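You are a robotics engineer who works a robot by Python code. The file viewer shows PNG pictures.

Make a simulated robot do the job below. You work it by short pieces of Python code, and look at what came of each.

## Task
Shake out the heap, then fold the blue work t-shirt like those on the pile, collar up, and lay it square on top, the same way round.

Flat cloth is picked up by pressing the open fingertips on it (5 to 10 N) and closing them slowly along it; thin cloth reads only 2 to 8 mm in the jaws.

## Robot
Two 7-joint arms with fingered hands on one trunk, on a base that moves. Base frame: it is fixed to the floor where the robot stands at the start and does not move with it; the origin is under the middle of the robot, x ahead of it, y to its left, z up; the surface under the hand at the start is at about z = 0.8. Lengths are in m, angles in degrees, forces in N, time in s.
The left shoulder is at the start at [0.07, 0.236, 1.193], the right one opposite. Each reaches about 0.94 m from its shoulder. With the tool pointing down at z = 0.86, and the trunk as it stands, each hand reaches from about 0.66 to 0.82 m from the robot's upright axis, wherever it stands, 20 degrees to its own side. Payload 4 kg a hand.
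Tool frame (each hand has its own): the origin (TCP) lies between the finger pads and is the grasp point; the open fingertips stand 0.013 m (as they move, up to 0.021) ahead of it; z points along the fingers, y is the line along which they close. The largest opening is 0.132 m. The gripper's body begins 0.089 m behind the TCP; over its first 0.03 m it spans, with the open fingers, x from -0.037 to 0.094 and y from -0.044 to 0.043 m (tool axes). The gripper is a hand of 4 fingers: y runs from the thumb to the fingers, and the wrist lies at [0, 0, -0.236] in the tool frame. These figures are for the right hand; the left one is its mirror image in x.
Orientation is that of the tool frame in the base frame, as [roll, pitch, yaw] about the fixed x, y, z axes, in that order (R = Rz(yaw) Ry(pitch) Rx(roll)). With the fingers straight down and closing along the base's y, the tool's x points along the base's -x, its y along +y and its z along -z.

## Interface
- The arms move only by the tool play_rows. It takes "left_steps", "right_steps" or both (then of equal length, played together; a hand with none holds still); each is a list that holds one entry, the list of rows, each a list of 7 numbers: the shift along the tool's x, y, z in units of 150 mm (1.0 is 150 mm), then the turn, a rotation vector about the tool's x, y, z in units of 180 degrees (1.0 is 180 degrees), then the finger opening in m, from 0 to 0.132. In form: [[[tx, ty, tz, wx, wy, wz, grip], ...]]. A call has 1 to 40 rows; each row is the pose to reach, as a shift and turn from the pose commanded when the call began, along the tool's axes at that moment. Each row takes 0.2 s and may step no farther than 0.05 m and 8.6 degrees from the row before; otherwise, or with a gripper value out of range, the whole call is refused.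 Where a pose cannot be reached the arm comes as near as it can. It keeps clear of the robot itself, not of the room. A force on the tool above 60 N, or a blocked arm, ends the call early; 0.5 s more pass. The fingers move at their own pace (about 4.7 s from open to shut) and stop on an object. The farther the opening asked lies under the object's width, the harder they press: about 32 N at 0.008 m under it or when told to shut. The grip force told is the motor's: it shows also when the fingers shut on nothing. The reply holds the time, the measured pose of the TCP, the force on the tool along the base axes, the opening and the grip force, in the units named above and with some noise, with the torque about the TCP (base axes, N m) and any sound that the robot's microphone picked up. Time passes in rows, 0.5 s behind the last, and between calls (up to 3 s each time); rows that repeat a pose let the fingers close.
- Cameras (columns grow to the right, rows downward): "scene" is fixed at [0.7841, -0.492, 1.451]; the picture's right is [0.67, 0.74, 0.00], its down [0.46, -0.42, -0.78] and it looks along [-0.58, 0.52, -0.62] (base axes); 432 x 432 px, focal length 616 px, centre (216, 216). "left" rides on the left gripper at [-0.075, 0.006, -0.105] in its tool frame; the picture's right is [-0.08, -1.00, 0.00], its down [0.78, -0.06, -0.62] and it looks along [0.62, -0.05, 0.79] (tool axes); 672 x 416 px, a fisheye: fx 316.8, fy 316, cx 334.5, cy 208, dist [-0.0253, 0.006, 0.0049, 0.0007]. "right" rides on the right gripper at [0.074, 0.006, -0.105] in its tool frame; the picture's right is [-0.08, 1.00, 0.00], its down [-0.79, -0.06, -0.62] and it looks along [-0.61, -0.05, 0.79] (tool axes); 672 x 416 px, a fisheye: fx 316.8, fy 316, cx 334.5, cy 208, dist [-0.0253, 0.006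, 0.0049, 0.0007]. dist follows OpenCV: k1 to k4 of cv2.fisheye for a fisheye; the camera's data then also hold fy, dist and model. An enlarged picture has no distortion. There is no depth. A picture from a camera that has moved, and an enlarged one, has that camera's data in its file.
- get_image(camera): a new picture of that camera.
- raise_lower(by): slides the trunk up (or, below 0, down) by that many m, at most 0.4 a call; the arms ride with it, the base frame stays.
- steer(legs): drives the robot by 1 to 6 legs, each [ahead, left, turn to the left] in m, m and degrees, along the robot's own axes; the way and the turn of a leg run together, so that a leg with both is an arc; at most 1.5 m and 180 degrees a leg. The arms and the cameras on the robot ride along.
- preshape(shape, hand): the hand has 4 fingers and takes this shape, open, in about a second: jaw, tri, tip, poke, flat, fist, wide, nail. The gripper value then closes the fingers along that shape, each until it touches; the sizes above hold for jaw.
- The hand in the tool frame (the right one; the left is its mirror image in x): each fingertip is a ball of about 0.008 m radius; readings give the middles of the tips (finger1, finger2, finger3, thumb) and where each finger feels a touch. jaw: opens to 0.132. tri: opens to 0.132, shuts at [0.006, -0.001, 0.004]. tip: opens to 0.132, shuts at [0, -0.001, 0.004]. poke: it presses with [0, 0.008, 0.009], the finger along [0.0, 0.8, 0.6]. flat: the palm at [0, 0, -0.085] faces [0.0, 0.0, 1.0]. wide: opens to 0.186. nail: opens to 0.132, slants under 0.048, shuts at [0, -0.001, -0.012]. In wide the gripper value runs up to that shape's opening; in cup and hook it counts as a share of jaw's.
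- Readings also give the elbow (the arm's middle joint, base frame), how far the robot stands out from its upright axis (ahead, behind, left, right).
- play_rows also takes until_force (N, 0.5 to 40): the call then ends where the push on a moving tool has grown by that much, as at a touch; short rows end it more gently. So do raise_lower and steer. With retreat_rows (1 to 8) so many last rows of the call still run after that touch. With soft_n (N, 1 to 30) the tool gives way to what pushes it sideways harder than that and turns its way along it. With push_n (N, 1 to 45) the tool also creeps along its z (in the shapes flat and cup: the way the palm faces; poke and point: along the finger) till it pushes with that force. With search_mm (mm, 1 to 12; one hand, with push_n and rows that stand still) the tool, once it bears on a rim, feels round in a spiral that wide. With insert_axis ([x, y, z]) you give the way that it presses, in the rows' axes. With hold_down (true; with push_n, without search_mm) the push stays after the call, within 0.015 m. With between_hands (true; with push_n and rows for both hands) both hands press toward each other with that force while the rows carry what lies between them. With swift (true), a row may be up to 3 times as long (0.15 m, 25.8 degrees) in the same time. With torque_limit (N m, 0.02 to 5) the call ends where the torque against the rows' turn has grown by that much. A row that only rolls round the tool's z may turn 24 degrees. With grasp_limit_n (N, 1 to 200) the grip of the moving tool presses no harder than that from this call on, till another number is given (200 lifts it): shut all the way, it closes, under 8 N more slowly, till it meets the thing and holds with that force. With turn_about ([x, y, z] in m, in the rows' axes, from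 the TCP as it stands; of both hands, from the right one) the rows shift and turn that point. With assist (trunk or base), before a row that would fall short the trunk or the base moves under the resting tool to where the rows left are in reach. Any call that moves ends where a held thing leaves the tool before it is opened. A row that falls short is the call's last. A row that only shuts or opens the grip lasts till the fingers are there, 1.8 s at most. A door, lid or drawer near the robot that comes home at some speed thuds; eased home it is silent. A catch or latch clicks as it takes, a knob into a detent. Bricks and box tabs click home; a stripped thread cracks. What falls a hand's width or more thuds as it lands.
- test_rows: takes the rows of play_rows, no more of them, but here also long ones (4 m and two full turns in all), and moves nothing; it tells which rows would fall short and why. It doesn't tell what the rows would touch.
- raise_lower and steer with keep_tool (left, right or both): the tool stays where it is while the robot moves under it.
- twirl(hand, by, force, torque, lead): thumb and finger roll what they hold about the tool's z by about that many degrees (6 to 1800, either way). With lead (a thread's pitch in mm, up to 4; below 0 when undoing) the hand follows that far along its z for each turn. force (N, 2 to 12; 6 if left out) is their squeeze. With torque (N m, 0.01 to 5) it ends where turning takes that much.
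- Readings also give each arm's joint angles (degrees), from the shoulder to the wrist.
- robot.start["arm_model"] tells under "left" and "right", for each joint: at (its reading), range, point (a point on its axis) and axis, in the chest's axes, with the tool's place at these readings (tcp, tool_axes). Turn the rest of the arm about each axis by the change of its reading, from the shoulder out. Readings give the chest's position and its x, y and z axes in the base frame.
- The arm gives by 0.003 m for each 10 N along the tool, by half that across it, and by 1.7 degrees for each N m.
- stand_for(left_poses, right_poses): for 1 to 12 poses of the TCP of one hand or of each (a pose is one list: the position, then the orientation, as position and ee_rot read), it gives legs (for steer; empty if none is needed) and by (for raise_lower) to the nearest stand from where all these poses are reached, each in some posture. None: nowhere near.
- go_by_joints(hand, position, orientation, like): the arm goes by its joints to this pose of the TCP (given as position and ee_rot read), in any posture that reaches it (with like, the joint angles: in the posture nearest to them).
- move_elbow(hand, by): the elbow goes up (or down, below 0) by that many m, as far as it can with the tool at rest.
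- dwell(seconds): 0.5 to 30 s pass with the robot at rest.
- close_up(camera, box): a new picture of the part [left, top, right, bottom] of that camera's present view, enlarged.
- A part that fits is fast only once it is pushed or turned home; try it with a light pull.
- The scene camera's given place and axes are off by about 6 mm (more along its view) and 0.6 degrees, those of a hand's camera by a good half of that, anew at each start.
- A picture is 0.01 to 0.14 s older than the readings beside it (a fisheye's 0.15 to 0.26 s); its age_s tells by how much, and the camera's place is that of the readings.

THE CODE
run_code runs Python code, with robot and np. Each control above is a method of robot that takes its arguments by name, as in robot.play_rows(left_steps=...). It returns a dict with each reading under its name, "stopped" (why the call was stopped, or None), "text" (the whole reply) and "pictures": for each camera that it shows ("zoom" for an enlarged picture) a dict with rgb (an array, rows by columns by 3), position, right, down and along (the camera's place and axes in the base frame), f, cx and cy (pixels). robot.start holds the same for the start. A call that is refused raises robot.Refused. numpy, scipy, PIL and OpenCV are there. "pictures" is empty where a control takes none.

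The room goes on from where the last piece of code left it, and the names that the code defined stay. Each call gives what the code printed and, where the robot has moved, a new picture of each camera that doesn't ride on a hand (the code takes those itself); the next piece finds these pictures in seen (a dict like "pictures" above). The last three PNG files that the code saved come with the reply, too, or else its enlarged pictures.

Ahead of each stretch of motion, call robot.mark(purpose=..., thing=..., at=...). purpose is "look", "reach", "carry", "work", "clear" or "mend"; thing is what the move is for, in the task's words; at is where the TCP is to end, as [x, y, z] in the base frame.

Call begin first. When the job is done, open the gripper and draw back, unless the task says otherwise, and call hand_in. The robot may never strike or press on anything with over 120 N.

Request:
begin()

```text
The code runs in /workdir/runs/start0.
time_s: 0.0
left_position: [0.4873, 0.0352, 1.0898]
left_ee_rot: [-180.0, 0.2, -179.6]
left_ft_force: [0.0, 0.0, 0.0]
left_ft_torque: [0.0, 0.0, 0.0]
left_width: 0.1318
left_grip_force: 0.1
left_shape: jaw
left_fingertips: [[-0.0229, 0.0745, 0.005], [0.0004, 0.0744, 0.0055], [0.0225, 0.074, 0.0054], [-0.0005, -0.076, 0.0043]]
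left_joint angles: [135.1, 13.0, -112.9, 98.8, -71.9, 41.3, -96.1]
left_elbow: [0.3221, 0.286, 1.4281]
right_position: [0.4037, -0.3292, 1.17]
right_ee_rot: [-179.8, 0.4, 179.8]
right_ft_force: [0.0, 0.0, 0.0]
right_ft_torque: [0.0, 0.0, 0.0]
right_width: 0.1318
right_grip_force: 0.0
right_shape: jaw
right_fingertips: [[0.0236, 0.0749, 0.0051], [-0.0002, 0.0745, 0.0055], [-0.0231, 0.0745, 0.0046], [0.0009, -0.075, 0.0041]]
right_joint angles: [-3.1, 142.7, 25.2, 116.6, -73.2, 53.0, 49.4]
right_elbow: [0.1139, -0.4349, 1.4749]
trunk travel left (down, up): [-0.672, 0.268]
robot x, y, heading: [-0.0021, -0.0023, -0.1]
stands out: [0.58, 0.29, 0.35, 0.52]
chest position: [0.0017, -0.0004, 1.1935]
chest axes: [[1.0, 0.0, -0.0014], [0.0, 1.0, 0.0005], [0.0014, -0.0005, 1.0]]
at 0 s; pictures: scene
```

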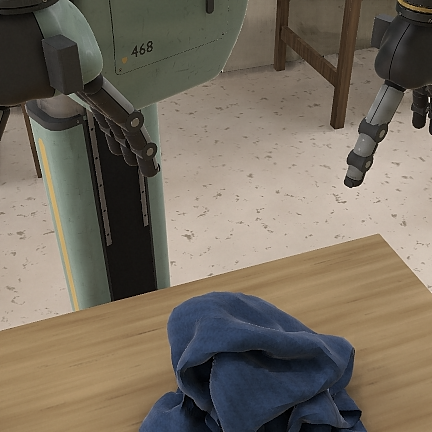

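```python
import numpy as np, cv2, json
from PIL import Image
print(robot.start.keys())
print(robot.start['text'] if 'text' in robot.start else '')
P={}
for c in ['scene','left','right']:
    r=robot.get_image(camera=c)
    p=r['pictures'][c]; P[c]=p
    print(c,{k:v for k,v in p.items() if k!='rgb'})
    Image.fromarray(p['rgb']).save(f'{c}0.png')
print(robot.start['arm_model'])
```

```text
dict_keys(['stopped', 'text', 'time_s', 'left_position', 'left_ee_rot', 'left_ft_force', 'left_ft_torque', 'left_width', 'left_grip_force', 'left_shape', 'left_fingertips', 'left_joint angles', 'left_elbow', 'right_position', 'right_ee_rot', 'right_ft_force', 'right_ft_torque', 'right_width', 'right_grip_force', 'right_shape', 'right_fingertips', 'right_joint angles', 'right_elbow', 'trunk travel left (down, up)', 'robot x, y, heading', 'stands out', 'chest position', 'chest axes', 'pictures', 'arm_model'])
time_s: 0.0
left_position: [0.4873, 0.0352, 1.0898]
left_ee_rot: [-180.0, 0.2, -179.6]
left_ft_force: [0.0, 0.0, 0.0]
left_ft_torque: [0.0, 0.0, 0.0]
left_width: 0.1318
left_grip_force: 0.1
left_shape: jaw
left_fingertips: [[-0.0229, 0.0745, 0.005], [0.0004, 0.0744, 0.0055], [0.0225, 0.074, 0.0054], [-0.0005, -0.076, 0.0043]]
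left_joint angles: [135.1, 13.0, -112.9, 98.8, -71.9, 41.3, -96.1]
left_elbow: [0.3221, 0.286, 1.4281]
right_position: [0.4037, -0.3292, 1.17]
right_ee_rot: [-179.8, 0.4, 179.8]
right_ft_force: [0.0, 0.0, 0.0]
right_ft_torque: [0.0, 0.0, 0.0]
right_width: 0.1318
right_grip_force: 0.0
right_shape: jaw
right_fingertips: [[0.0236, 0.0749, 0.0051], [-0.0002, 0.0745, 0.0055], [-0.0231, 0.0745, 0.0046], [0.0009, -0.075, 0.0041]]
right_joint angles: [-3.1, 142.7, 25.2, 116.6, -73.2, 53.0, 49.4]
right_elbow: [0.1139, -0.4349, 1.4749]
trunk travel left (down, up): [-0.672, 0.268]
robot x, y, heading: [-0.0021, -0.0023, -0.1]
stands out: [0.58, 0.29, 0.35, 0.52]
chest position: [0.0017, -0.0004, 1.1935]
chest axes: [[1.0, 0.0, -0.0014], [0.0, 1.0, 0.0005], [0.0014, -0.0005, 1.0]]
scene {'position': array([ 0.7841, -0.492 ,  1.451 ]), 'right': array([0.6704, 0.742 , 0.    ]), 'down': array([ 0.4634, -0.4186, -0.781 ]), 'along': array([-0.5796,  0.5236, -0.6245]), 'f': 616.3, 'cx': 216.0, 'cy': 216.0, 'age_s': 0.081}
left {'position': array([0.5622, 0.0421, 1.1951]), 'right': array([ 0.0861, -0.9963,  0.0011]), 'down': array([-0.7857, -0.0673,  0.615 ]), 'along': array([-0.6126, -0.0538, -0.7886]), 'f': 316.8, 'cx': 334.5, 'cy': 208.0, 'fy': 316.0, 'dist': array([-0.0253,  0.006 ,  0.0049,  0.0007]), 'model': 'fisheye', 'age_s': 0.239}
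right {'position': array([ 0.3285, -0.3229,  1.2746]), 'right': array([ 0.0801,  0.9968, -0.0033]), 'down': array([ 0.7809, -0.0607,  0.6216]), 'along': array([ 0.6195, -0.0524, -0.7833]), 'f': 316.8, 'cx': 334.5, 'cy': 208.0, 'fy': 316.0, 'dist': array([-0.0253,  0.006 ,  0.0049,  0.0007]), 'model': 'fisheye', 'age_s': 0.186}
{'left': {'at': [135.13, 13.03, -112.91, 98.75, -71.92, 41.31, -96.1], 'range': [[-66.0, 170.0], [-23.0, 147.0], [-147.0, 147.0], [2.0, 144.0], [-84.0, 84.0], [-115.0, 115.0], [-172.0, 172.0]], 'point': [[0.0684, 0.1628, -0.0009], [0.0684, 0.2361, -0.001], [0.1399, 0.2596, 0.0711], [0.32, 0.2863, 0.2352], [0.4311, 0.0309, 0.1915], [0.4829, 0.0367, 0.1329], [0.4832, 0.0366, 0.0779]], 'axis': [[0.0, -1.0, 0.0005], [-0.7097, 0.0003, 0.7045], [-0.6864, -0.2257, -0.6913], [0.5919, 0.3789, -0.7114], [-0.7427, -0.0865, -0.664], [-0.114, 0.9935, -0.0019], [-0.0054, 0.0013, 1.0]], 'slides': [False, False, False, False, False, False, False], 'tcp': [0.4842, 0.0364, -0.1035], 'tool_axes': [[-1.0, -0.0077, -0.0054], [-0.0077, 1.0, -0.0014], [0.0054, -0.0013, -1.0]]}, 'right': {'at': [-3.12, 142.73, 25.21, 116.59, -73.24, 53.03, 49.43], 'range': [[-66.0, 170.0], [-23.0, 147.0], [-147.0, 147.0], [2.0, 144.0], [-84.0, 84.0], [-115.0, 115.0], [-172.0, 172.0]], 'point': [[0.0684, -0.1617, -0.0008], [0.0684, -0.2349, -0.0008], [0.0728, -0.298, 0.0821], [0.1118, -0.4345, 0.282], [0.3504, -0.2859, 0.26], [0.3983, -0.327, 0.2134], [0.3988, -0.3273, 0.1584]], 'axis': [[0.0, -1.0, 0.0005], [-0.9986, 0.0, 0.053], [0.0422, -0.6052, 0.795], [-0.3962, 0.7203, 0.5693], [0.4482, -0.3894, 0.8046], [0.6531, 0.7573, 0.0028], [0.0091, -0.0042, -1.0]], 'slides': [False, False, False, False, False, False, False], 'tcp': [0.4004, -0.328, -0.0229], 'tool_axes': [[-1.0, 0.0034, -0.0091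], [0.0035, 1.0, -0.0041], [0.0091, -0.0042, -1.0]]}}
at 0 s; pictures: scene0.png, left0.png, right0.png
```

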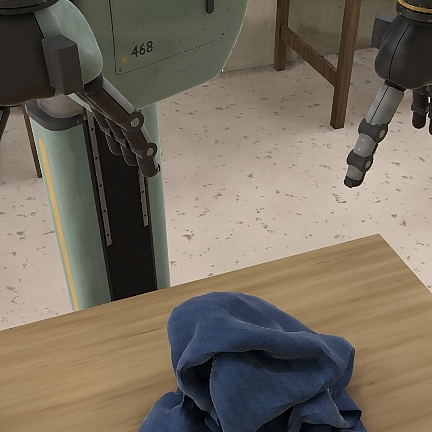

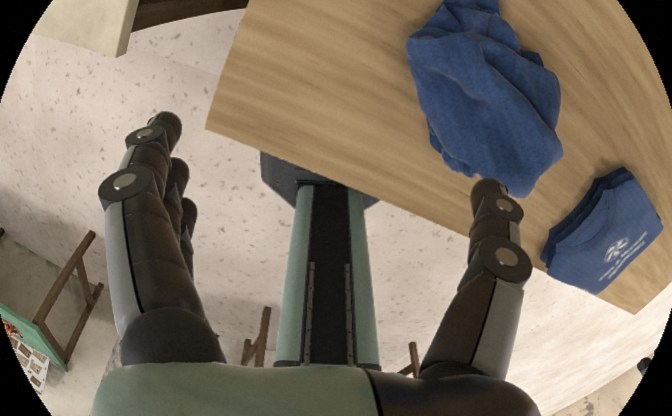

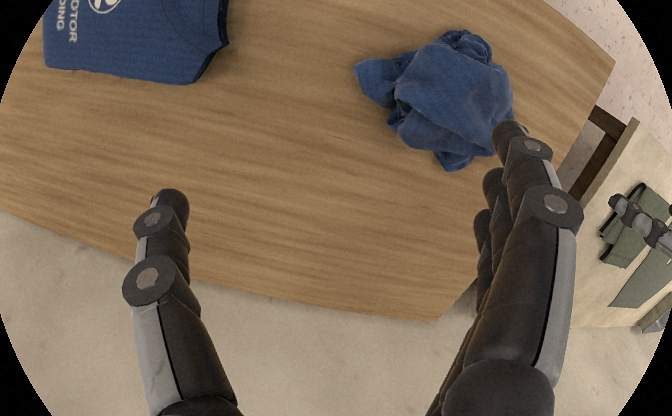

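```python
from scipy.spatial.transform import Rotation as Rot
def proj(p,X):
    X=np.asarray(X,float)
    d=X-np.asarray(p['position'])
    x=d@p['right']; y=d@p['down']; z=d@p['along']
    if p.get('model')=='fisheye':
        r=np.hypot(x,y); th=np.arctan2(r,z); k=p['dist']
        td=th*(1+k[0]*th**2+k[1]*th**4+k[2]*th**6+k[3]*th**8)
        s=td/np.maximum(r,1e-9)
        u=p['cx']+p['f']*x*s; v=p['cy']+p['fy']*y*s
        bad=th>1.25
    else:
        u=p['cx']+p['f']*x/z; v=p['cy']+p.get('fy',p['f'])*y/z
        bad=z<=0
    u=np.where(bad,-1e4,u); v=np.where(bad,-1e4,v)
    return np.stack([u,v],-1)
def ray(p,u,v):
    a=(u-p['cx'])/p['f']; b=(v-p['cy'])/p.get('fy',p['f'])
    if p.get('model')=='fisheye':
        td=np.hypot(a,b); th=td; k=p['dist']
        for i in range(20):
            th=td/(1+k[0]*th**2+k[1]*th**4+k[2]*th**6+k[3]*th**8)
        s=np.sin(th)/max(td,1e-9)
        d=a*s*p['right']+b*s*p['down']+np.cos(th)*p['along']
    else:
        d=a*p['right']+b*p['down']+p['along']
    return d/np.linalg.norm(d)
def onz(p,u,v,z=0.8):
    d=ray(p,u,v); o=np.asarray(p['position'])
    return o+d*(z-o[2])/d[2]
def tri(obs):
    A=np.zeros((3,3)); b=np.zeros(3)
    for p,u,v in obs:
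        d=ray(p,u,v); M=np.eye(3)-np.outer(d,d); A+=M; b+=M@np.asarray(p['position'])
    X=np.linalg.solve(A,b)
    res=[np.linalg.norm(np.cross(ray(p,u,v),X-np.asarray(p['position']))) for p,u,v in obs]
    return X,res
def topdown(p,z=0.8,xr=(0.1,1.1),yr=(-1.0,0.4),s=700,grid=0.1):
    # image up = +x, image left = +y
    H=int((xr[1]-xr[0])*s); W=int((yr[1]-yr[0])*s)
    xs=xr[1]-(np.arange(H)+.5)/s; ys=yr[1]-(np.arange(W)+.5)/s
    X=np.stack(np.broadcast_arrays(xs[:,None],ys[None,:],z),-1)
    uv=proj(p,X).astype(np.float32)
    im=cv2.remap(p['rgb'],uv[...,0],uv[...,1],cv2.INTER_CUBIC)
    if grid:
        ov=im.copy()
        for x in np.arange(np.ceil(xr[0]/grid-1e-6)*grid,xr[1]+1e-6,grid):
            r=int((xr[1]-x)*s); cv2.line(ov,(0,r),(W,r),(255,255,255),1); cv2.putText(im,f'{x:.2f}',(2,r-2),0,0.4,(255,255,0),1);cv2.putText(ov,f'{x:.2f}',(2,r-2),0,0.4,(255,255,0),1)
        for y in np.arange(np.ceil(yr[0]/grid-1e-6)*grid,yr[1]+1e-6,grid):
            c=int((yr[1]-y)*s); cv2.line(ov,(c,0),(c,H),(255,255,255),1); cv2.putText(im,f'{y:.2f}',(c+2,12),0,0.4,(255,255,0),1);cv2.putText(ov,f'{y:.2f}',(c+2,12),0,0.4,(255,255,0),1)
        im=cv2.addWeighted(im,0.75,ov,0.25,0)
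    return im
def save(im,n): Image.fromarray(im).save(n)
for c in P: save(topdown(P[c]),f'td_{c}.png')
print(tri([(P['scene'],379,234),(P['left'],206,127)]))
```

```text
(array([0.39754934, 0.2025023 , 0.81633169]), [np.float64(0.004819994945802429), np.float64(0.004819994945802528)])
at 0 s; pictures: td_scene.png, td_left.png, td_right.png
```

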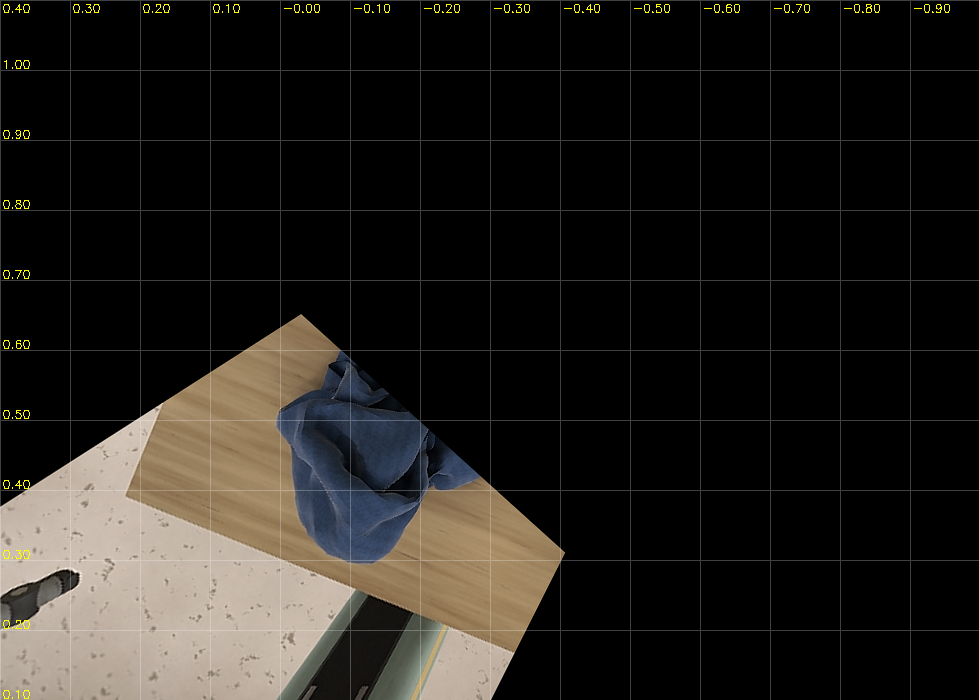

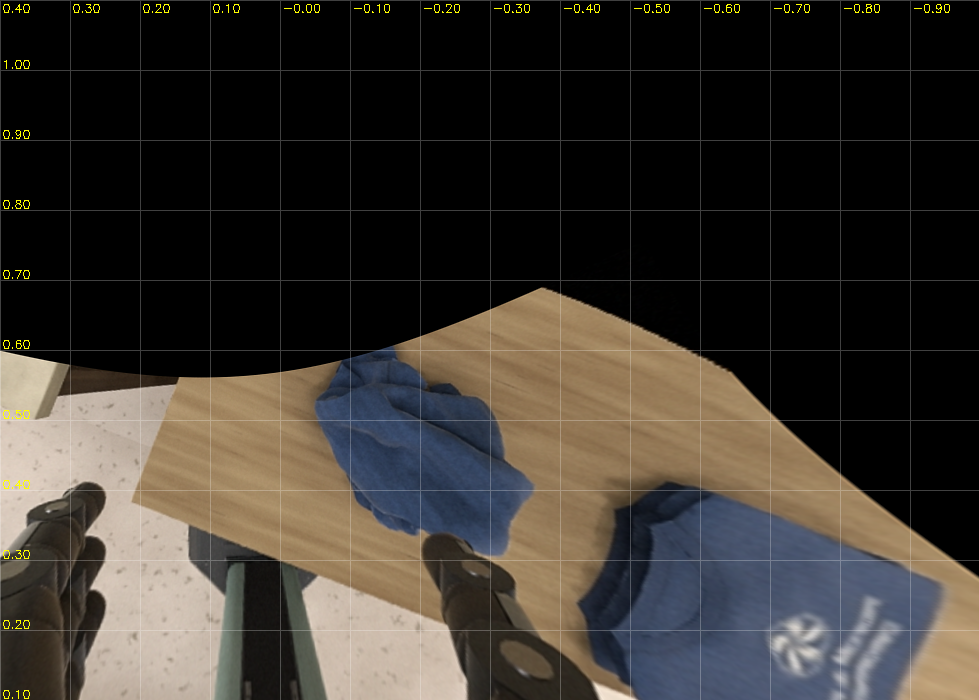

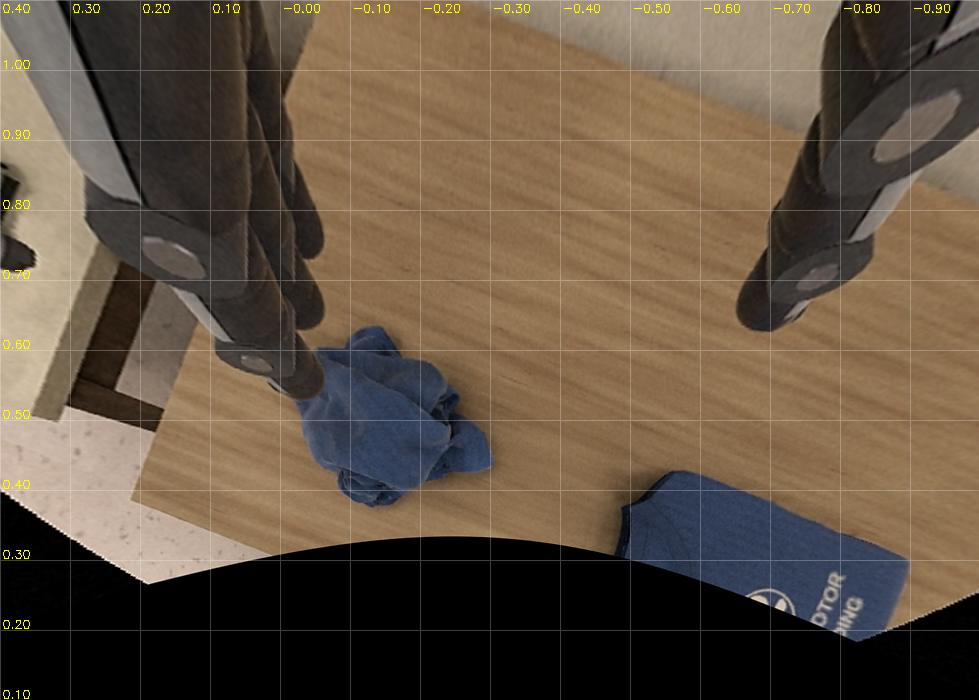

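```python
def cu(cam,box,name=None):
    r=robot.close_up(camera=cam,box=box); p=r['pictures']['zoom']
    if name: save(p['rgb'],name)
    return p
z1=cu('left',[520,150,672,320],'z1.png')
z2=cu('right',[20,0,250,110],'z2.png')
z3=cu('right',[340,10,530,190],'z3.png')
print({k:v for k,v in z1.items() if k!='rgb'}, z1['rgb'].shape)
```

```text
{'position': array([0.5622, 0.0421, 1.1951]), 'right': array([ 0.0861, -0.9963,  0.0011]), 'down': array([-0.7857, -0.0673,  0.615 ]), 'along': array([-0.6126, -0.0538, -0.7886]), 'f': 271.7, 'cx': 89.2, 'cy': 89.2, 'age_s': 0.239} (672, 672, 3)
at 0 s; pictures: z1.png, z2.png, z3.png
```

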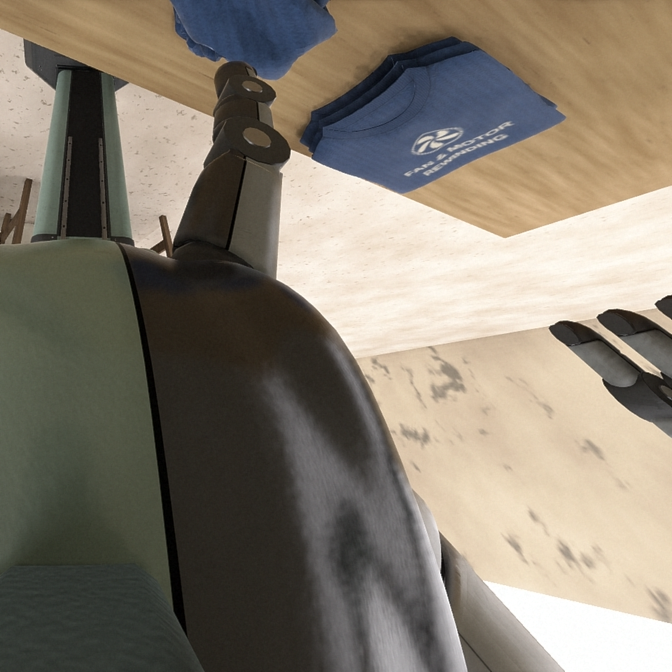

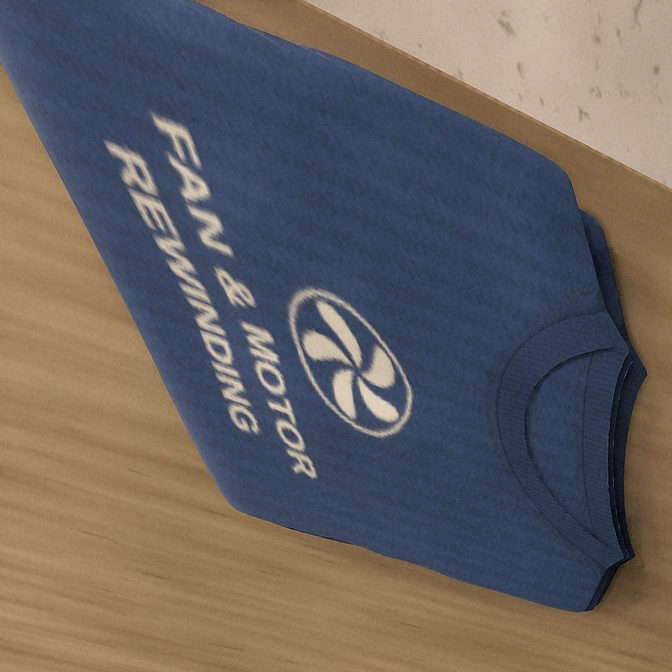

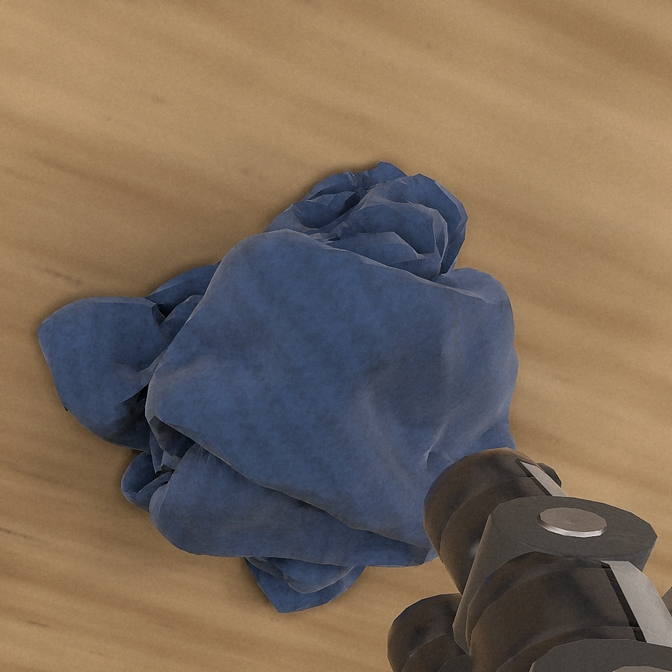

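```python
for z in (z2,z3): print({k:v for k,v in z.items() if k!='rgb'})
z4=cu('right',[0,0,300,200],'z4.png')
print({k:v for k,v in z4.items() if k!='rgb'})
save(topdown(z2,z=0.84,xr=(0,0.55),yr=(-1.0,-0.35),s=1300,grid=0.05),'a.png')
save(topdown(z1,z=0.84,xr=(0,0.55),yr=(-1.0,-0.35),s=1300,grid=0.05),'b.png')
```

```text
{'position': array([ 0.3285, -0.3229,  1.2746]), 'right': array([ 0.0801,  0.9968, -0.0033]), 'down': array([ 0.7809, -0.0607,  0.6216]), 'along': array([ 0.6195, -0.0524, -0.7833]), 'f': 361.2, 'cx': 774.5, 'cy': 774.5, 'age_s': 0.186}
{'position': array([ 0.3285, -0.3229,  1.2746]), 'right': array([ 0.0801,  0.9968, -0.0033]), 'down': array([ 0.7809, -0.0607,  0.6216]), 'along': array([ 0.6195, -0.0524, -0.7833]), 'f': 789.2, 'cx': -13.9, 'cy': 706.6, 'age_s': 0.186}
{'position': array([ 0.3285, -0.3229,  1.2746]), 'right': array([ 0.0801,  0.9968, -0.0033]), 'down': array([ 0.7809, -0.0607,  0.6216]), 'along': array([ 0.6195, -0.0524, -0.7833]), 'f': 317.1, 'cx': 679.9, 'cy': 679.9, 'age_s': 0.186}
at 0 s; pictures: z4.png, a.png, b.png
```

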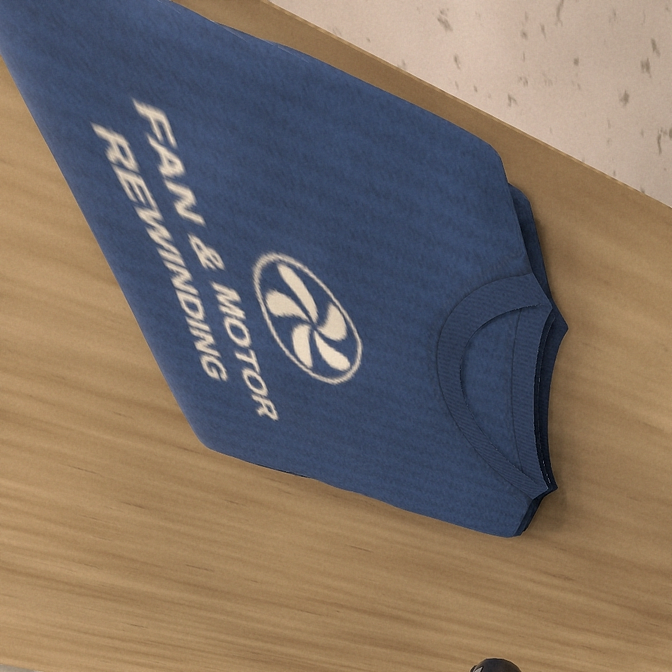

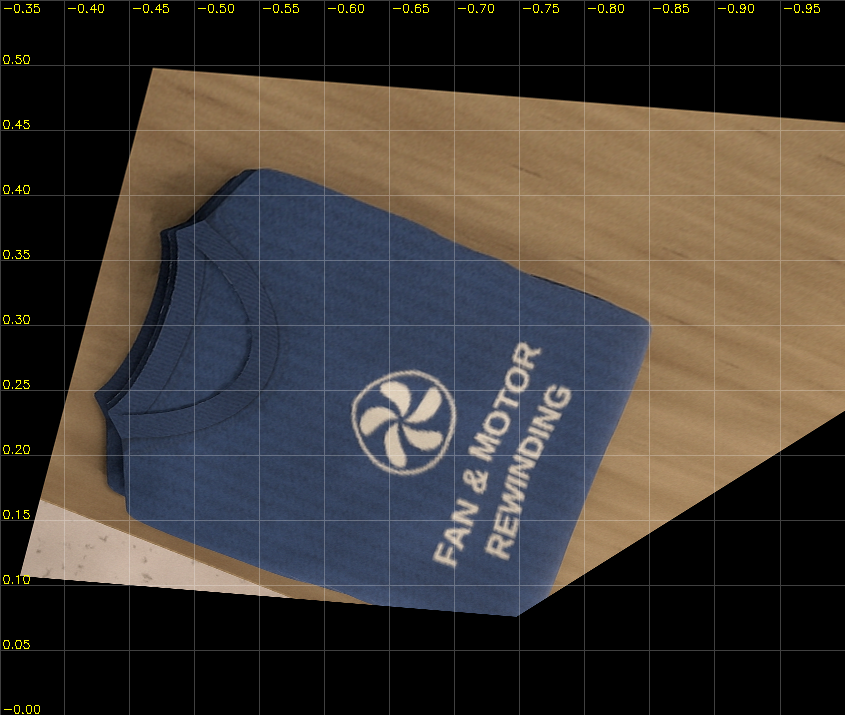

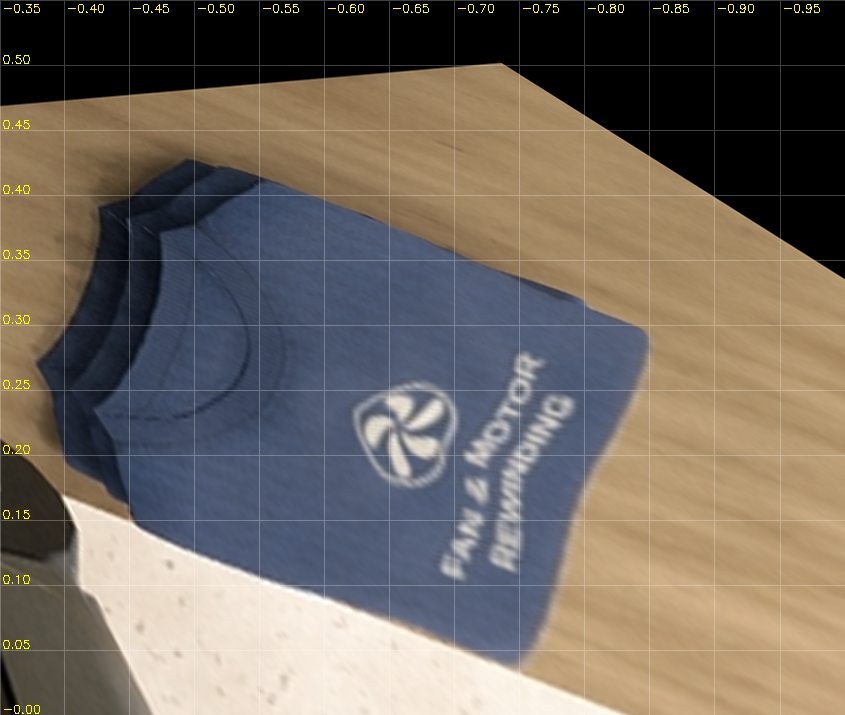

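```python
import time, os
print(os.cpu_count())
h1=cu('scene',[130,210,380,432],'h1.png')
h2=cu('left',[400,0,570,200],'h2.png')
h3=cu('right',[380,25,520,175],'h3.png')
```

```text
2
at 0 s; pictures: h1.png, h2.png, h3.png
```

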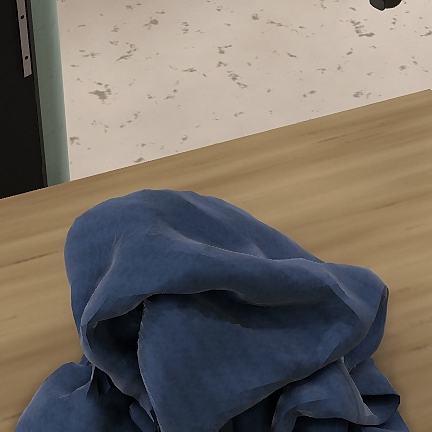

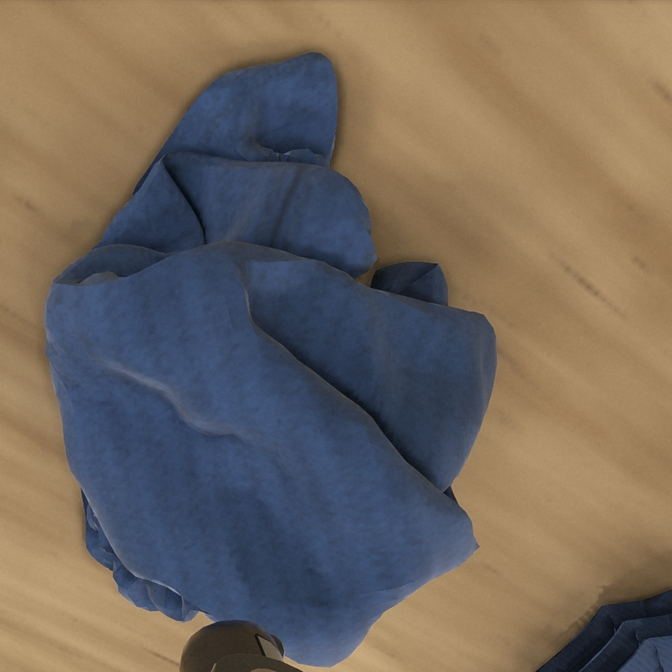

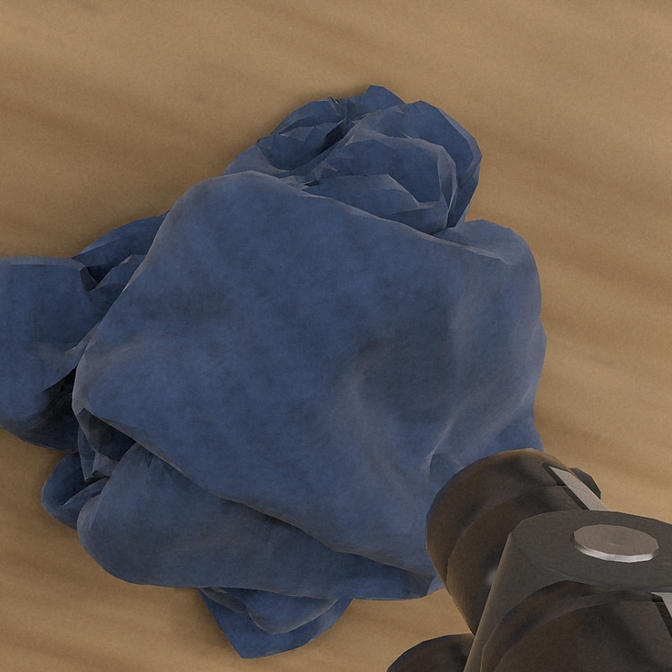

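```python
print('near right',onz(z1,506,237), onz(P['left'],636,314))
print('far left',onz(P['right'],438,322))
print('near left',onz(P['right'],615,62),onz(P['left'],206,127),onz(P['scene'],379,234))
print('far edge',onz(P['right'],2,213),onz(P['right'],240,289))
print(tri([(P['right'],615,62),(P['left'],206,127),(P['scene'],379,234)]))
# heap points
print(tri([(h2,478,546),(h3,72,405)]))
print(tri([(h2,320,53),(h3,245,658)]))
print(tri([(h2,490,320),(h3,80,530)]))
print(tri([(h2,242,262),(h3,432,590)]))
zz=cu('right',[440,100,672,416],'a.png')
zz=cu('right',[0,150,450,416],'b.png')
zz=cu('left',[0,0,330,416],'c.png')
```

```text
near right [-0.23079389 -1.37176226  0.8       ] [-0.23122798 -1.38311315  0.8       ]
far left [ 1.1706477  -0.07630836  0.8       ]
near left [0.38736341 0.21214224 0.8       ] [0.38508063 0.2090559  0.8       ] [0.39312685 0.21965291 0.8       ]
far edge [ 0.63844506 -1.47485479  0.8       ] [ 0.95225235 -0.61989666  0.8       ]
(array([0.38961161, 0.2113506 , 0.80260156]), [np.float64(0.0028156340948972697), np.float64(0.004778792560806389), np.float64(0.00722815331564368)])
(array([ 0.45080809, -0.25886984,  0.90539984]), [np.float64(0.00375952073130473), np.float64(0.0037595207313045297)])
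(array([ 0.62361442, -0.14418357,  0.81097007]), [np.float64(0.005147132240230927), np.float64(0.0051471322402307585)])
(array([ 0.53242058, -0.24568242,  0.84789518]), [np.float64(0.0020679148660718936), np.float64(0.0020679148660719435)])
(array([ 0.54863258, -0.10224779,  0.89084226]), [np.float64(0.0005881899275938819), np.float64(0.000588189927593808)])
at 0 s; pictures: a.png, b.png, c.png
```

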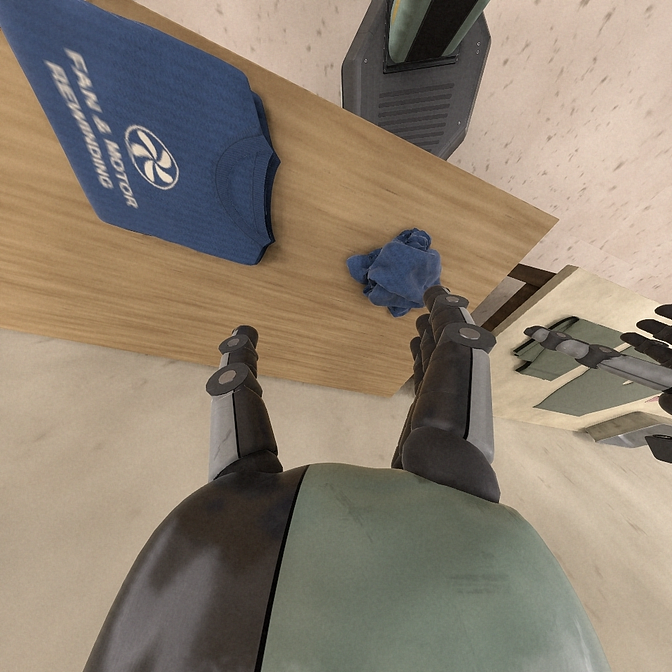

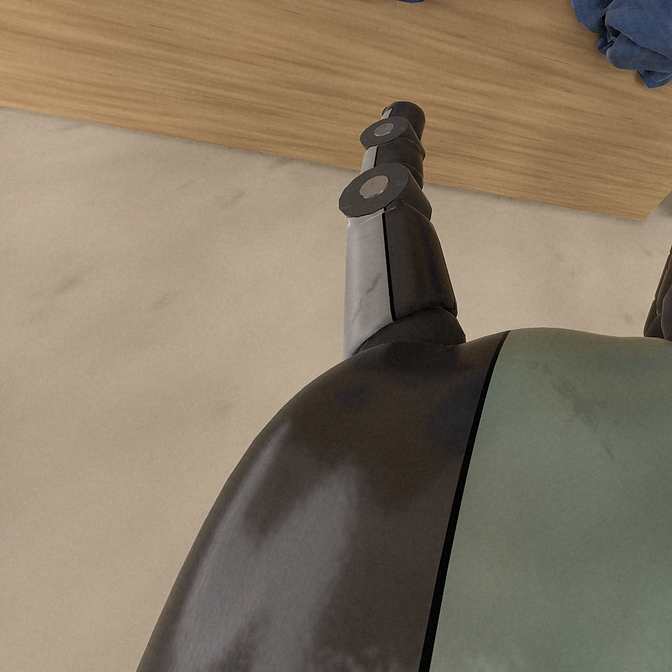

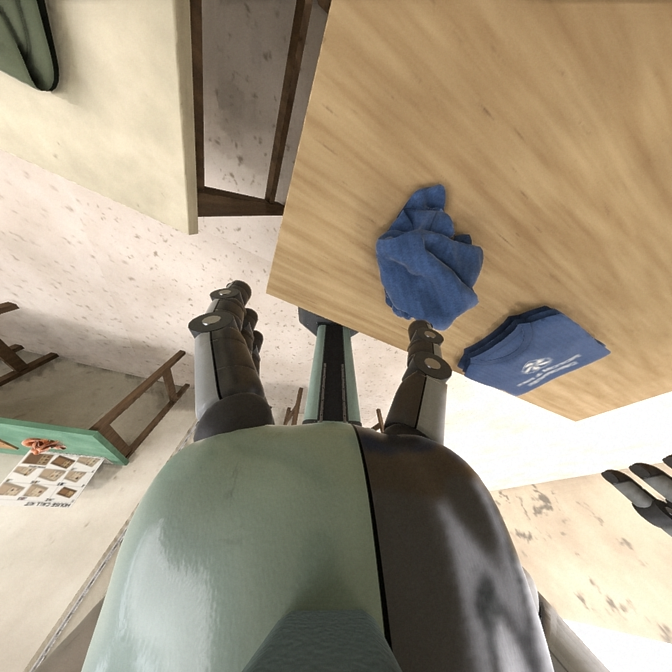

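```python
TH=np.radians(-21.3)
U=np.array([np.cos(TH),np.sin(TH),0]); V=np.array([-np.sin(TH),np.cos(TH),0]); Z=np.array([0,0,1.])
RT=np.stack([U,V,Z],1)   # table->base
def T2B(p): return RT@np.asarray(p,float)
def B2T(p): return RT.T@np.asarray(p,float)
AM=robot.start['arm_model']
def rotm(ax,a):
    K=np.array([[0,-ax[2],ax[1]],[ax[2],0,-ax[0]],[-ax[1],ax[0],0]])
    return np.eye(3)+np.sin(a)*K+(1-np.cos(a))*K@K
MOD={}
for h in AM:
    m=AM[h]; ax=np.array(m['axis']); ax/=np.linalg.norm(ax,axis=1)[:,None]
    R0=np.array(m['tool_axes']).T; R0=Rot.from_matrix(R0).as_matrix()
    MOD[h]=dict(at=np.radians(m['at']),pt=np.array(m['point']),ax=ax,tcp=np.array(m['tcp']),R0=R0,lim=np.radians(m['range']))
def fk(h,q,full=False):
    m=MOD[h]; R=np.eye(3); t=np.zeros(3); pts=[];axs=[]
    for i in range(7):
        pts.append(R@m['pt'][i]+t); axs.append(R@m['ax'][i])
        Ri=rotm(m['ax'][i],q[i]-m['at'][i]); ti=m['pt'][i]-Ri@m['pt'][i]
        t=R@ti+t; R=R@Ri
    p=R@m['tcp']+t; Rt=R@m['R0']
    return (p,Rt,np.array(pts),np.array(axs)) if full else (p,Rt)
def ik(h,p,R,q0,it=80,center=0.0):
    q=np.array(q0,float); lim=MOD[h]['lim']; mid=lim.mean(1); half=(lim[:,1]-lim[:,0])/2
    for k in range(it):
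        pc,Rc,pts,axs=fk(h,q,True)
        e=np.r_[p-pc,0.3*Rot.from_matrix(R@Rc.T).as_rotvec()]
        J=np.r_[np.cross(axs,pc-pts).T,0.3*axs.T]
        Ji=J.T@np.linalg.inv(J@J.T+1e-4*np.eye(6))
        dq=Ji@e
        s=(q-mid)/half
        dq+=(np.eye(7)-Ji@J)@(-0.3*s**5*(k<it-10))
        n=np.abs(dq).max()
        if n>0.2: dq*=0.2/n
        q=np.clip(q+dq,lim[:,0]+0.01,lim[:,1]-0.01)
        if np.linalg.norm(e)<1e-4 and n<2e-3: break
    pc,Rc=fk(h,q)
    return q,np.linalg.norm(p-pc),np.degrees(np.linalg.norm(Rot.from_matrix(R@Rc.T).as_rotvec()))
for h in MOD: print(fk(h,MOD[h]['at']))
wl=cu('left',[0,0,330,416],'a.png'); wr=cu('right',[440,100,672,416],'b.png')
for z in (wl,wr): print({k:v for k,v in z.items() if k!='rgb'})
b1=cu('left',[240,130,400,380],'c.png')
print({k:v for k,v in b1.items() if k!='rgb'})
```

```text
(array([ 0.4842,  0.0364, -0.1035]), array([[-0.99995578, -0.00769614,  0.00540515],
       [-0.00770343,  0.99996944, -0.00132915],
       [-0.00539475, -0.00137073, -0.99998451]]))
(array([ 0.4004, -0.328 , -0.0229]), array([[-0.99995265,  0.00346892,  0.00909252],
       [ 0.00343115,  0.99998544, -0.00416569],
       [-0.00910684, -0.0041343 , -0.99994999]]))
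{'position': array([0.5622, 0.0421, 1.1951]), 'right': array([ 0.0861, -0.9963,  0.0011]), 'down': array([-0.7857, -0.0673,  0.615 ]), 'along': array([-0.6126, -0.0538, -0.7886]), 'f': 156.7, 'cx': 335.8, 'cy': 335.8, 'age_s': 0.239}
{'position': array([ 0.3285, -0.3229,  1.2746]), 'right': array([ 0.0801,  0.9968, -0.0033]), 'down': array([ 0.7809, -0.0607,  0.6216]), 'along': array([ 0.6195, -0.0524, -0.7833]), 'f': 156.7, 'cx': 335.8, 'cy': 335.8, 'age_s': 0.186}
{'position': array([0.5622, 0.0421, 1.1951]), 'right': array([ 0.0861, -0.9963,  0.0011]), 'down': array([-0.7857, -0.0673,  0.615 ]), 'along': array([-0.6126, -0.0538, -0.7886]), 'f': 751.0, 'cx': 377.8, 'cy': 195.8, 'age_s': 0.239}
at 0 s; pictures: a.png, b.png, c.png
```

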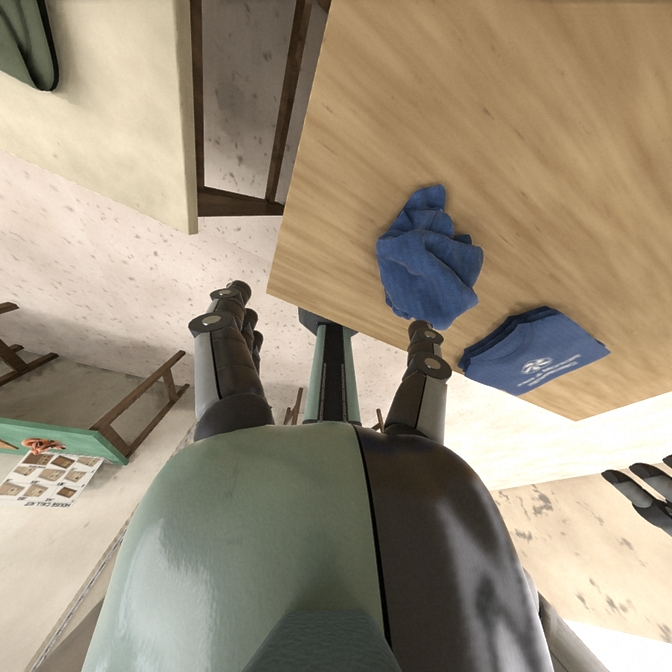

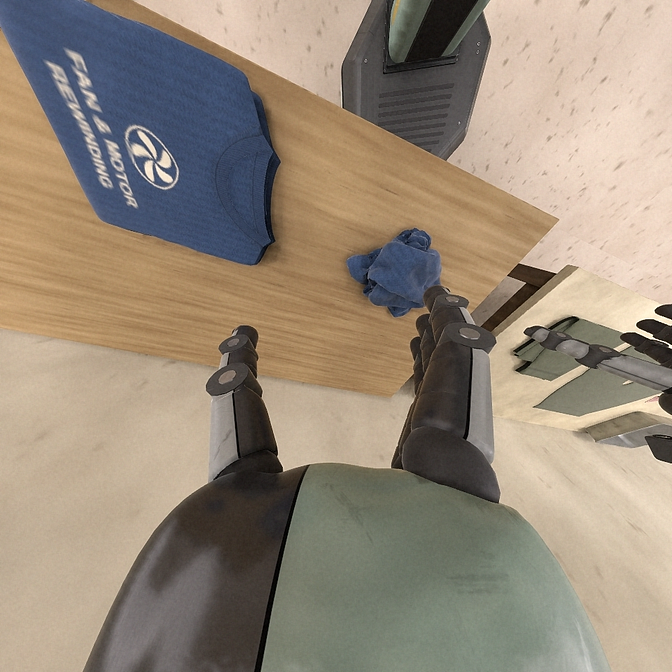

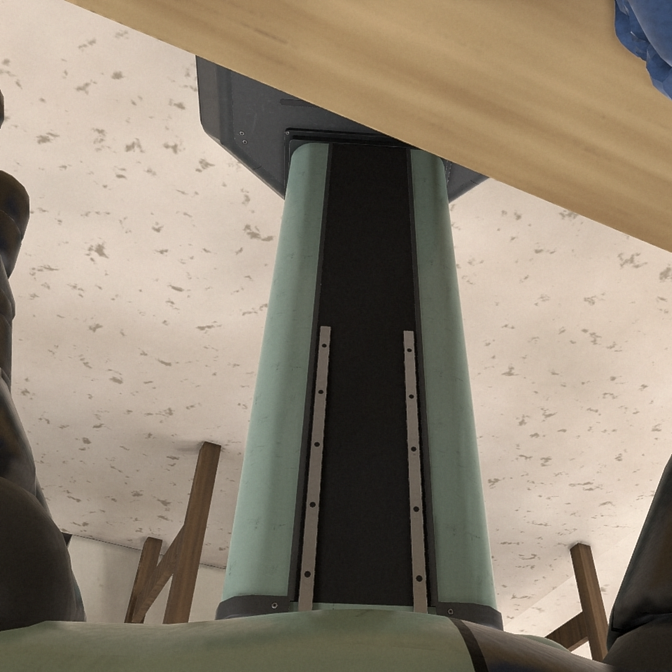

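```python
print(tri([(b1,409,331),(P['scene'],109,246)]), tri([(b1,325,327),(P['scene'],146,226)]))
print(tri([(b1,289,129),(wr,461,56)]))
for uv in [(343,66),(342,108),(468,131),(489,33),(447,158)]: print(onz(wr,*uv,z=0.25))
print('other table', tri([(wl,197,233),(wr,570,265)]))
def Rdown(yaw,tilt=0,tdir=0):
    # yaw: direction (deg) of the tool's y (thumb->fingers) ; tilt: fingers lean toward direction tdir
    y=np.array([np.cos(np.radians(yaw)),np.sin(np.radians(yaw)),0]); z=-Z; x=np.cross(y,z)
    R=np.stack([x,y,z],1)
    if tilt:
        d=np.array([np.cos(np.radians(tdir)),np.sin(np.radians(tdir)),0])
        R=rotm(np.cross(-Z,d),np.radians(tilt))@R
    return R
rng=np.random.default_rng(0)
def best_ik(h,p,R,n=6):
    best=None
    lim=MOD[h]['lim']
    for k in range(n):
        q0=MOD[h]['at'] if k==0 else lim[:,0]+rng.uniform(0.2,0.8,7)*(lim[:,1]-lim[:,0])
        q,ep,er=ik(h,p,R,q0,it=60)
        marg=np.degrees(np.minimum(q-lim[:,0],lim[:,1]-q).min())
        sc=(ep<2e-3 and er<1, marg)
        if best is None or sc>best[0]: best=(sc,q,ep,er)
    return best
t=time.time()
for cz in (1.19,1.05):
  print('chest',cz)
  for x in (0.2,0.3,0.4,0.5,0.6,0.7):
    s=''
    for y in (0.3,0.15,0,-0.15,-0.3,-0.45,-0.6):
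        b=best_ik('right',np.array([x,y,0.81-cz]),Rdown(90),n=3)
        s+=f'{b[0][1]:6.0f}' if b[0][0] else '     -'
    print(x,s)
print(time.time()-t)
```

```text
(array([-0.02601102, -0.04265296,  0.65901733]), [np.float64(0.003574981795014863), np.float64(0.0035749817950148652)]) (array([-0.02301681,  0.04525356,  0.66277214]), [np.float64(0.0036747988128146016), np.float64(0.003674798812814504)])
(array([-0.03992395,  0.1200757 ,  0.28272677]), [np.float64(0.003979167747265655), np.float64(0.003979167747265587)])
[-0.07020996 -0.26878107  0.25      ]
[ 0.01721508 -0.27717996  0.25      ]
[0.11471655 0.23339621 0.25      ]
[-0.08963594  0.21290091  0.25      ]
[0.18438513 0.17453413 0.25      ]
other table (array([0.50317694, 0.33746215, 0.79211649]), [np.float64(0.0005907094963058832), np.float64(0.0005907094963061136)])
chest 1.19
0.2      -     -     -     -     -     3    28
0.3      -     -    17     -     1    14    35
0.4      -     8     -     -    12    28    34
0.5      -     5    16    15    11    12    20
0.6      -     -     -     -     -    10    11
0.7      -     -     8     9    12    20     -
chest 1.05
0.2      -     -     -     -     -     -    13
0.3      -     -     -     -     -     8    21
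0.4      -     -     -     -    12    22    23
0.5      -     -    17    13     7    16    26
0.6      -     -    14    12     -     3    11
0.7      -     -     -    11     -     -     -
3.0091381072998047
at 0 s; pictures: none, as the robot has not moved
```

```python
def best_ik6(h,p,R,n=8,qs=None):
    lim=MOD[h]['lim']; sav=lim[6].copy(); lim[6]=[-20,20]
    best=None
    for k in range(n):
        q0=MOD[h]['at'].copy() if k==0 else lim[:,0]+rng.uniform(0.15,0.85,7)*(lim[:,1]-lim[:,0])
        q0[6]=0
        q,ep,er=ik(h,p,R,q0,it=70)
        marg=np.degrees(np.minimum(q-lim[:,0],lim[:,1]-q)[:6].min())
        sc=(ep<2e-3 and er<1, marg)
        if best is None or sc>best[0]: best=(sc,q,ep,er)
    lim[6]=sav
    return best
for cz in (1.30,1.19,1.08):
  print('chest',cz)
  for x in (0.15,0.25,0.35,0.45,0.55,0.65,0.7):
    s=''
    for y in (0.3,0.15,0,-0.15,-0.3,-0.45,-0.6):
        b=best_ik6('right',np.array([x,y,0.81-cz]),Rdown(90),n=6)
        s+=f'{b[0][1]:6.0f}' if b[0][0] else '     -'
    print(x,s)
for p in [(0.45,-0.2),(0.3,-0.2),(0.6,-0.2),(0.45,0.1)]:
    b=best_ik6('right',np.array([*p,0.81-1.19]),Rdown(90),n=12); print(p,np.degrees(b[1]).round(), fk('right',b[1],True)[2][3].round(2))
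```

```text
chest 1.3
0.15      -     5    11     1     -    13    33
0.25      -     3    15     8     9    20    41
0.35      -     8    16    15    15    21    22
0.45      -     7    17    16    16    18    18
0.55      -     -    15    17    16    18    17
0.65      -     -    12    20    15    24     -
0.7      -     -     -    22    27     -     -
chest 1.19
0.15      -     -     2     -     -     -    22
0.25      -     1    11     -     -     8    31
0.35      -     7     -    11     9    21    35
0.45      -     7    18    15    10    19    21
0.55      -     -     -    15    12    17     8
0.65      -     -    12    12    12    12    21
0.7      -     -     -    15    12    22     -
chest 1.08
0.15      -     -     -     -     -     -    20
0.25      -     5     5     -     -     2    27
0.35      -     -     -     4     3    16    27
0.45      -     8    19     -    12    21    23
0.55      -     1    16    13     8    10    19
0.65      -     -     -    11     8    14    17
0.7      -     -     -    11    10     -     -
(0.45, -0.2) [  98.   42. -114.  116.  -71.   -2.   72.] [ 0.35 -0.44  0.03]
(0.3, -0.2) [-63. 146.  39. 143. -51. -13.  95.] [ 0.35 -0.41  0.11]
(0.6, -0.2) [  96.   28. -113.   78.  -71.    9.   51.] [ 0.39 -0.37  0.02]
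(0.45, 0.1) [  98.   -7. -112.   87.  -68.    9.   94.] [ 0.41 -0.16  0.03]
at 0 s; pictures: none, as the robot has not moved
```

```python
def enh(im,g=0.6,lo=0,hi=190):
    x=np.clip((im.astype(float)-lo)/(hi-lo),0,1)**g
    return (x*255).astype(np.uint8)
def look(cam,X,r=0.1,name=None,cur=None,g=0.8):
    p=cur or robot.get_image(camera=cam)['pictures'][cam]
    X=np.asarray(X,float); d=X-p['position']; dist=np.linalg.norm(d)
    uv=proj(p,X); h=r/dist*p['f']
    H,W=p['rgb'].shape[:2]
    box=[max(0,uv[0]-h),max(0,uv[1]-h),min(W,uv[0]+h),min(H,uv[1]+h)]
    z=cu(cam,[int(round(b)) for b in box])
    if name: save(enh(z['rgb'],g),name)
    return z
a=cu('left',[430,0,510,40]); save(enh(a['rgb'],0.8),'a.png')
b=look('right',[0.44,-0.26,0.83],0.07,'b.png',P['right'])
c=look('right',[0.40,-0.12,0.84],0.07,'c.png',P['right'])
```

```text
at 0 s; pictures: a.png, b.png, c.png
```

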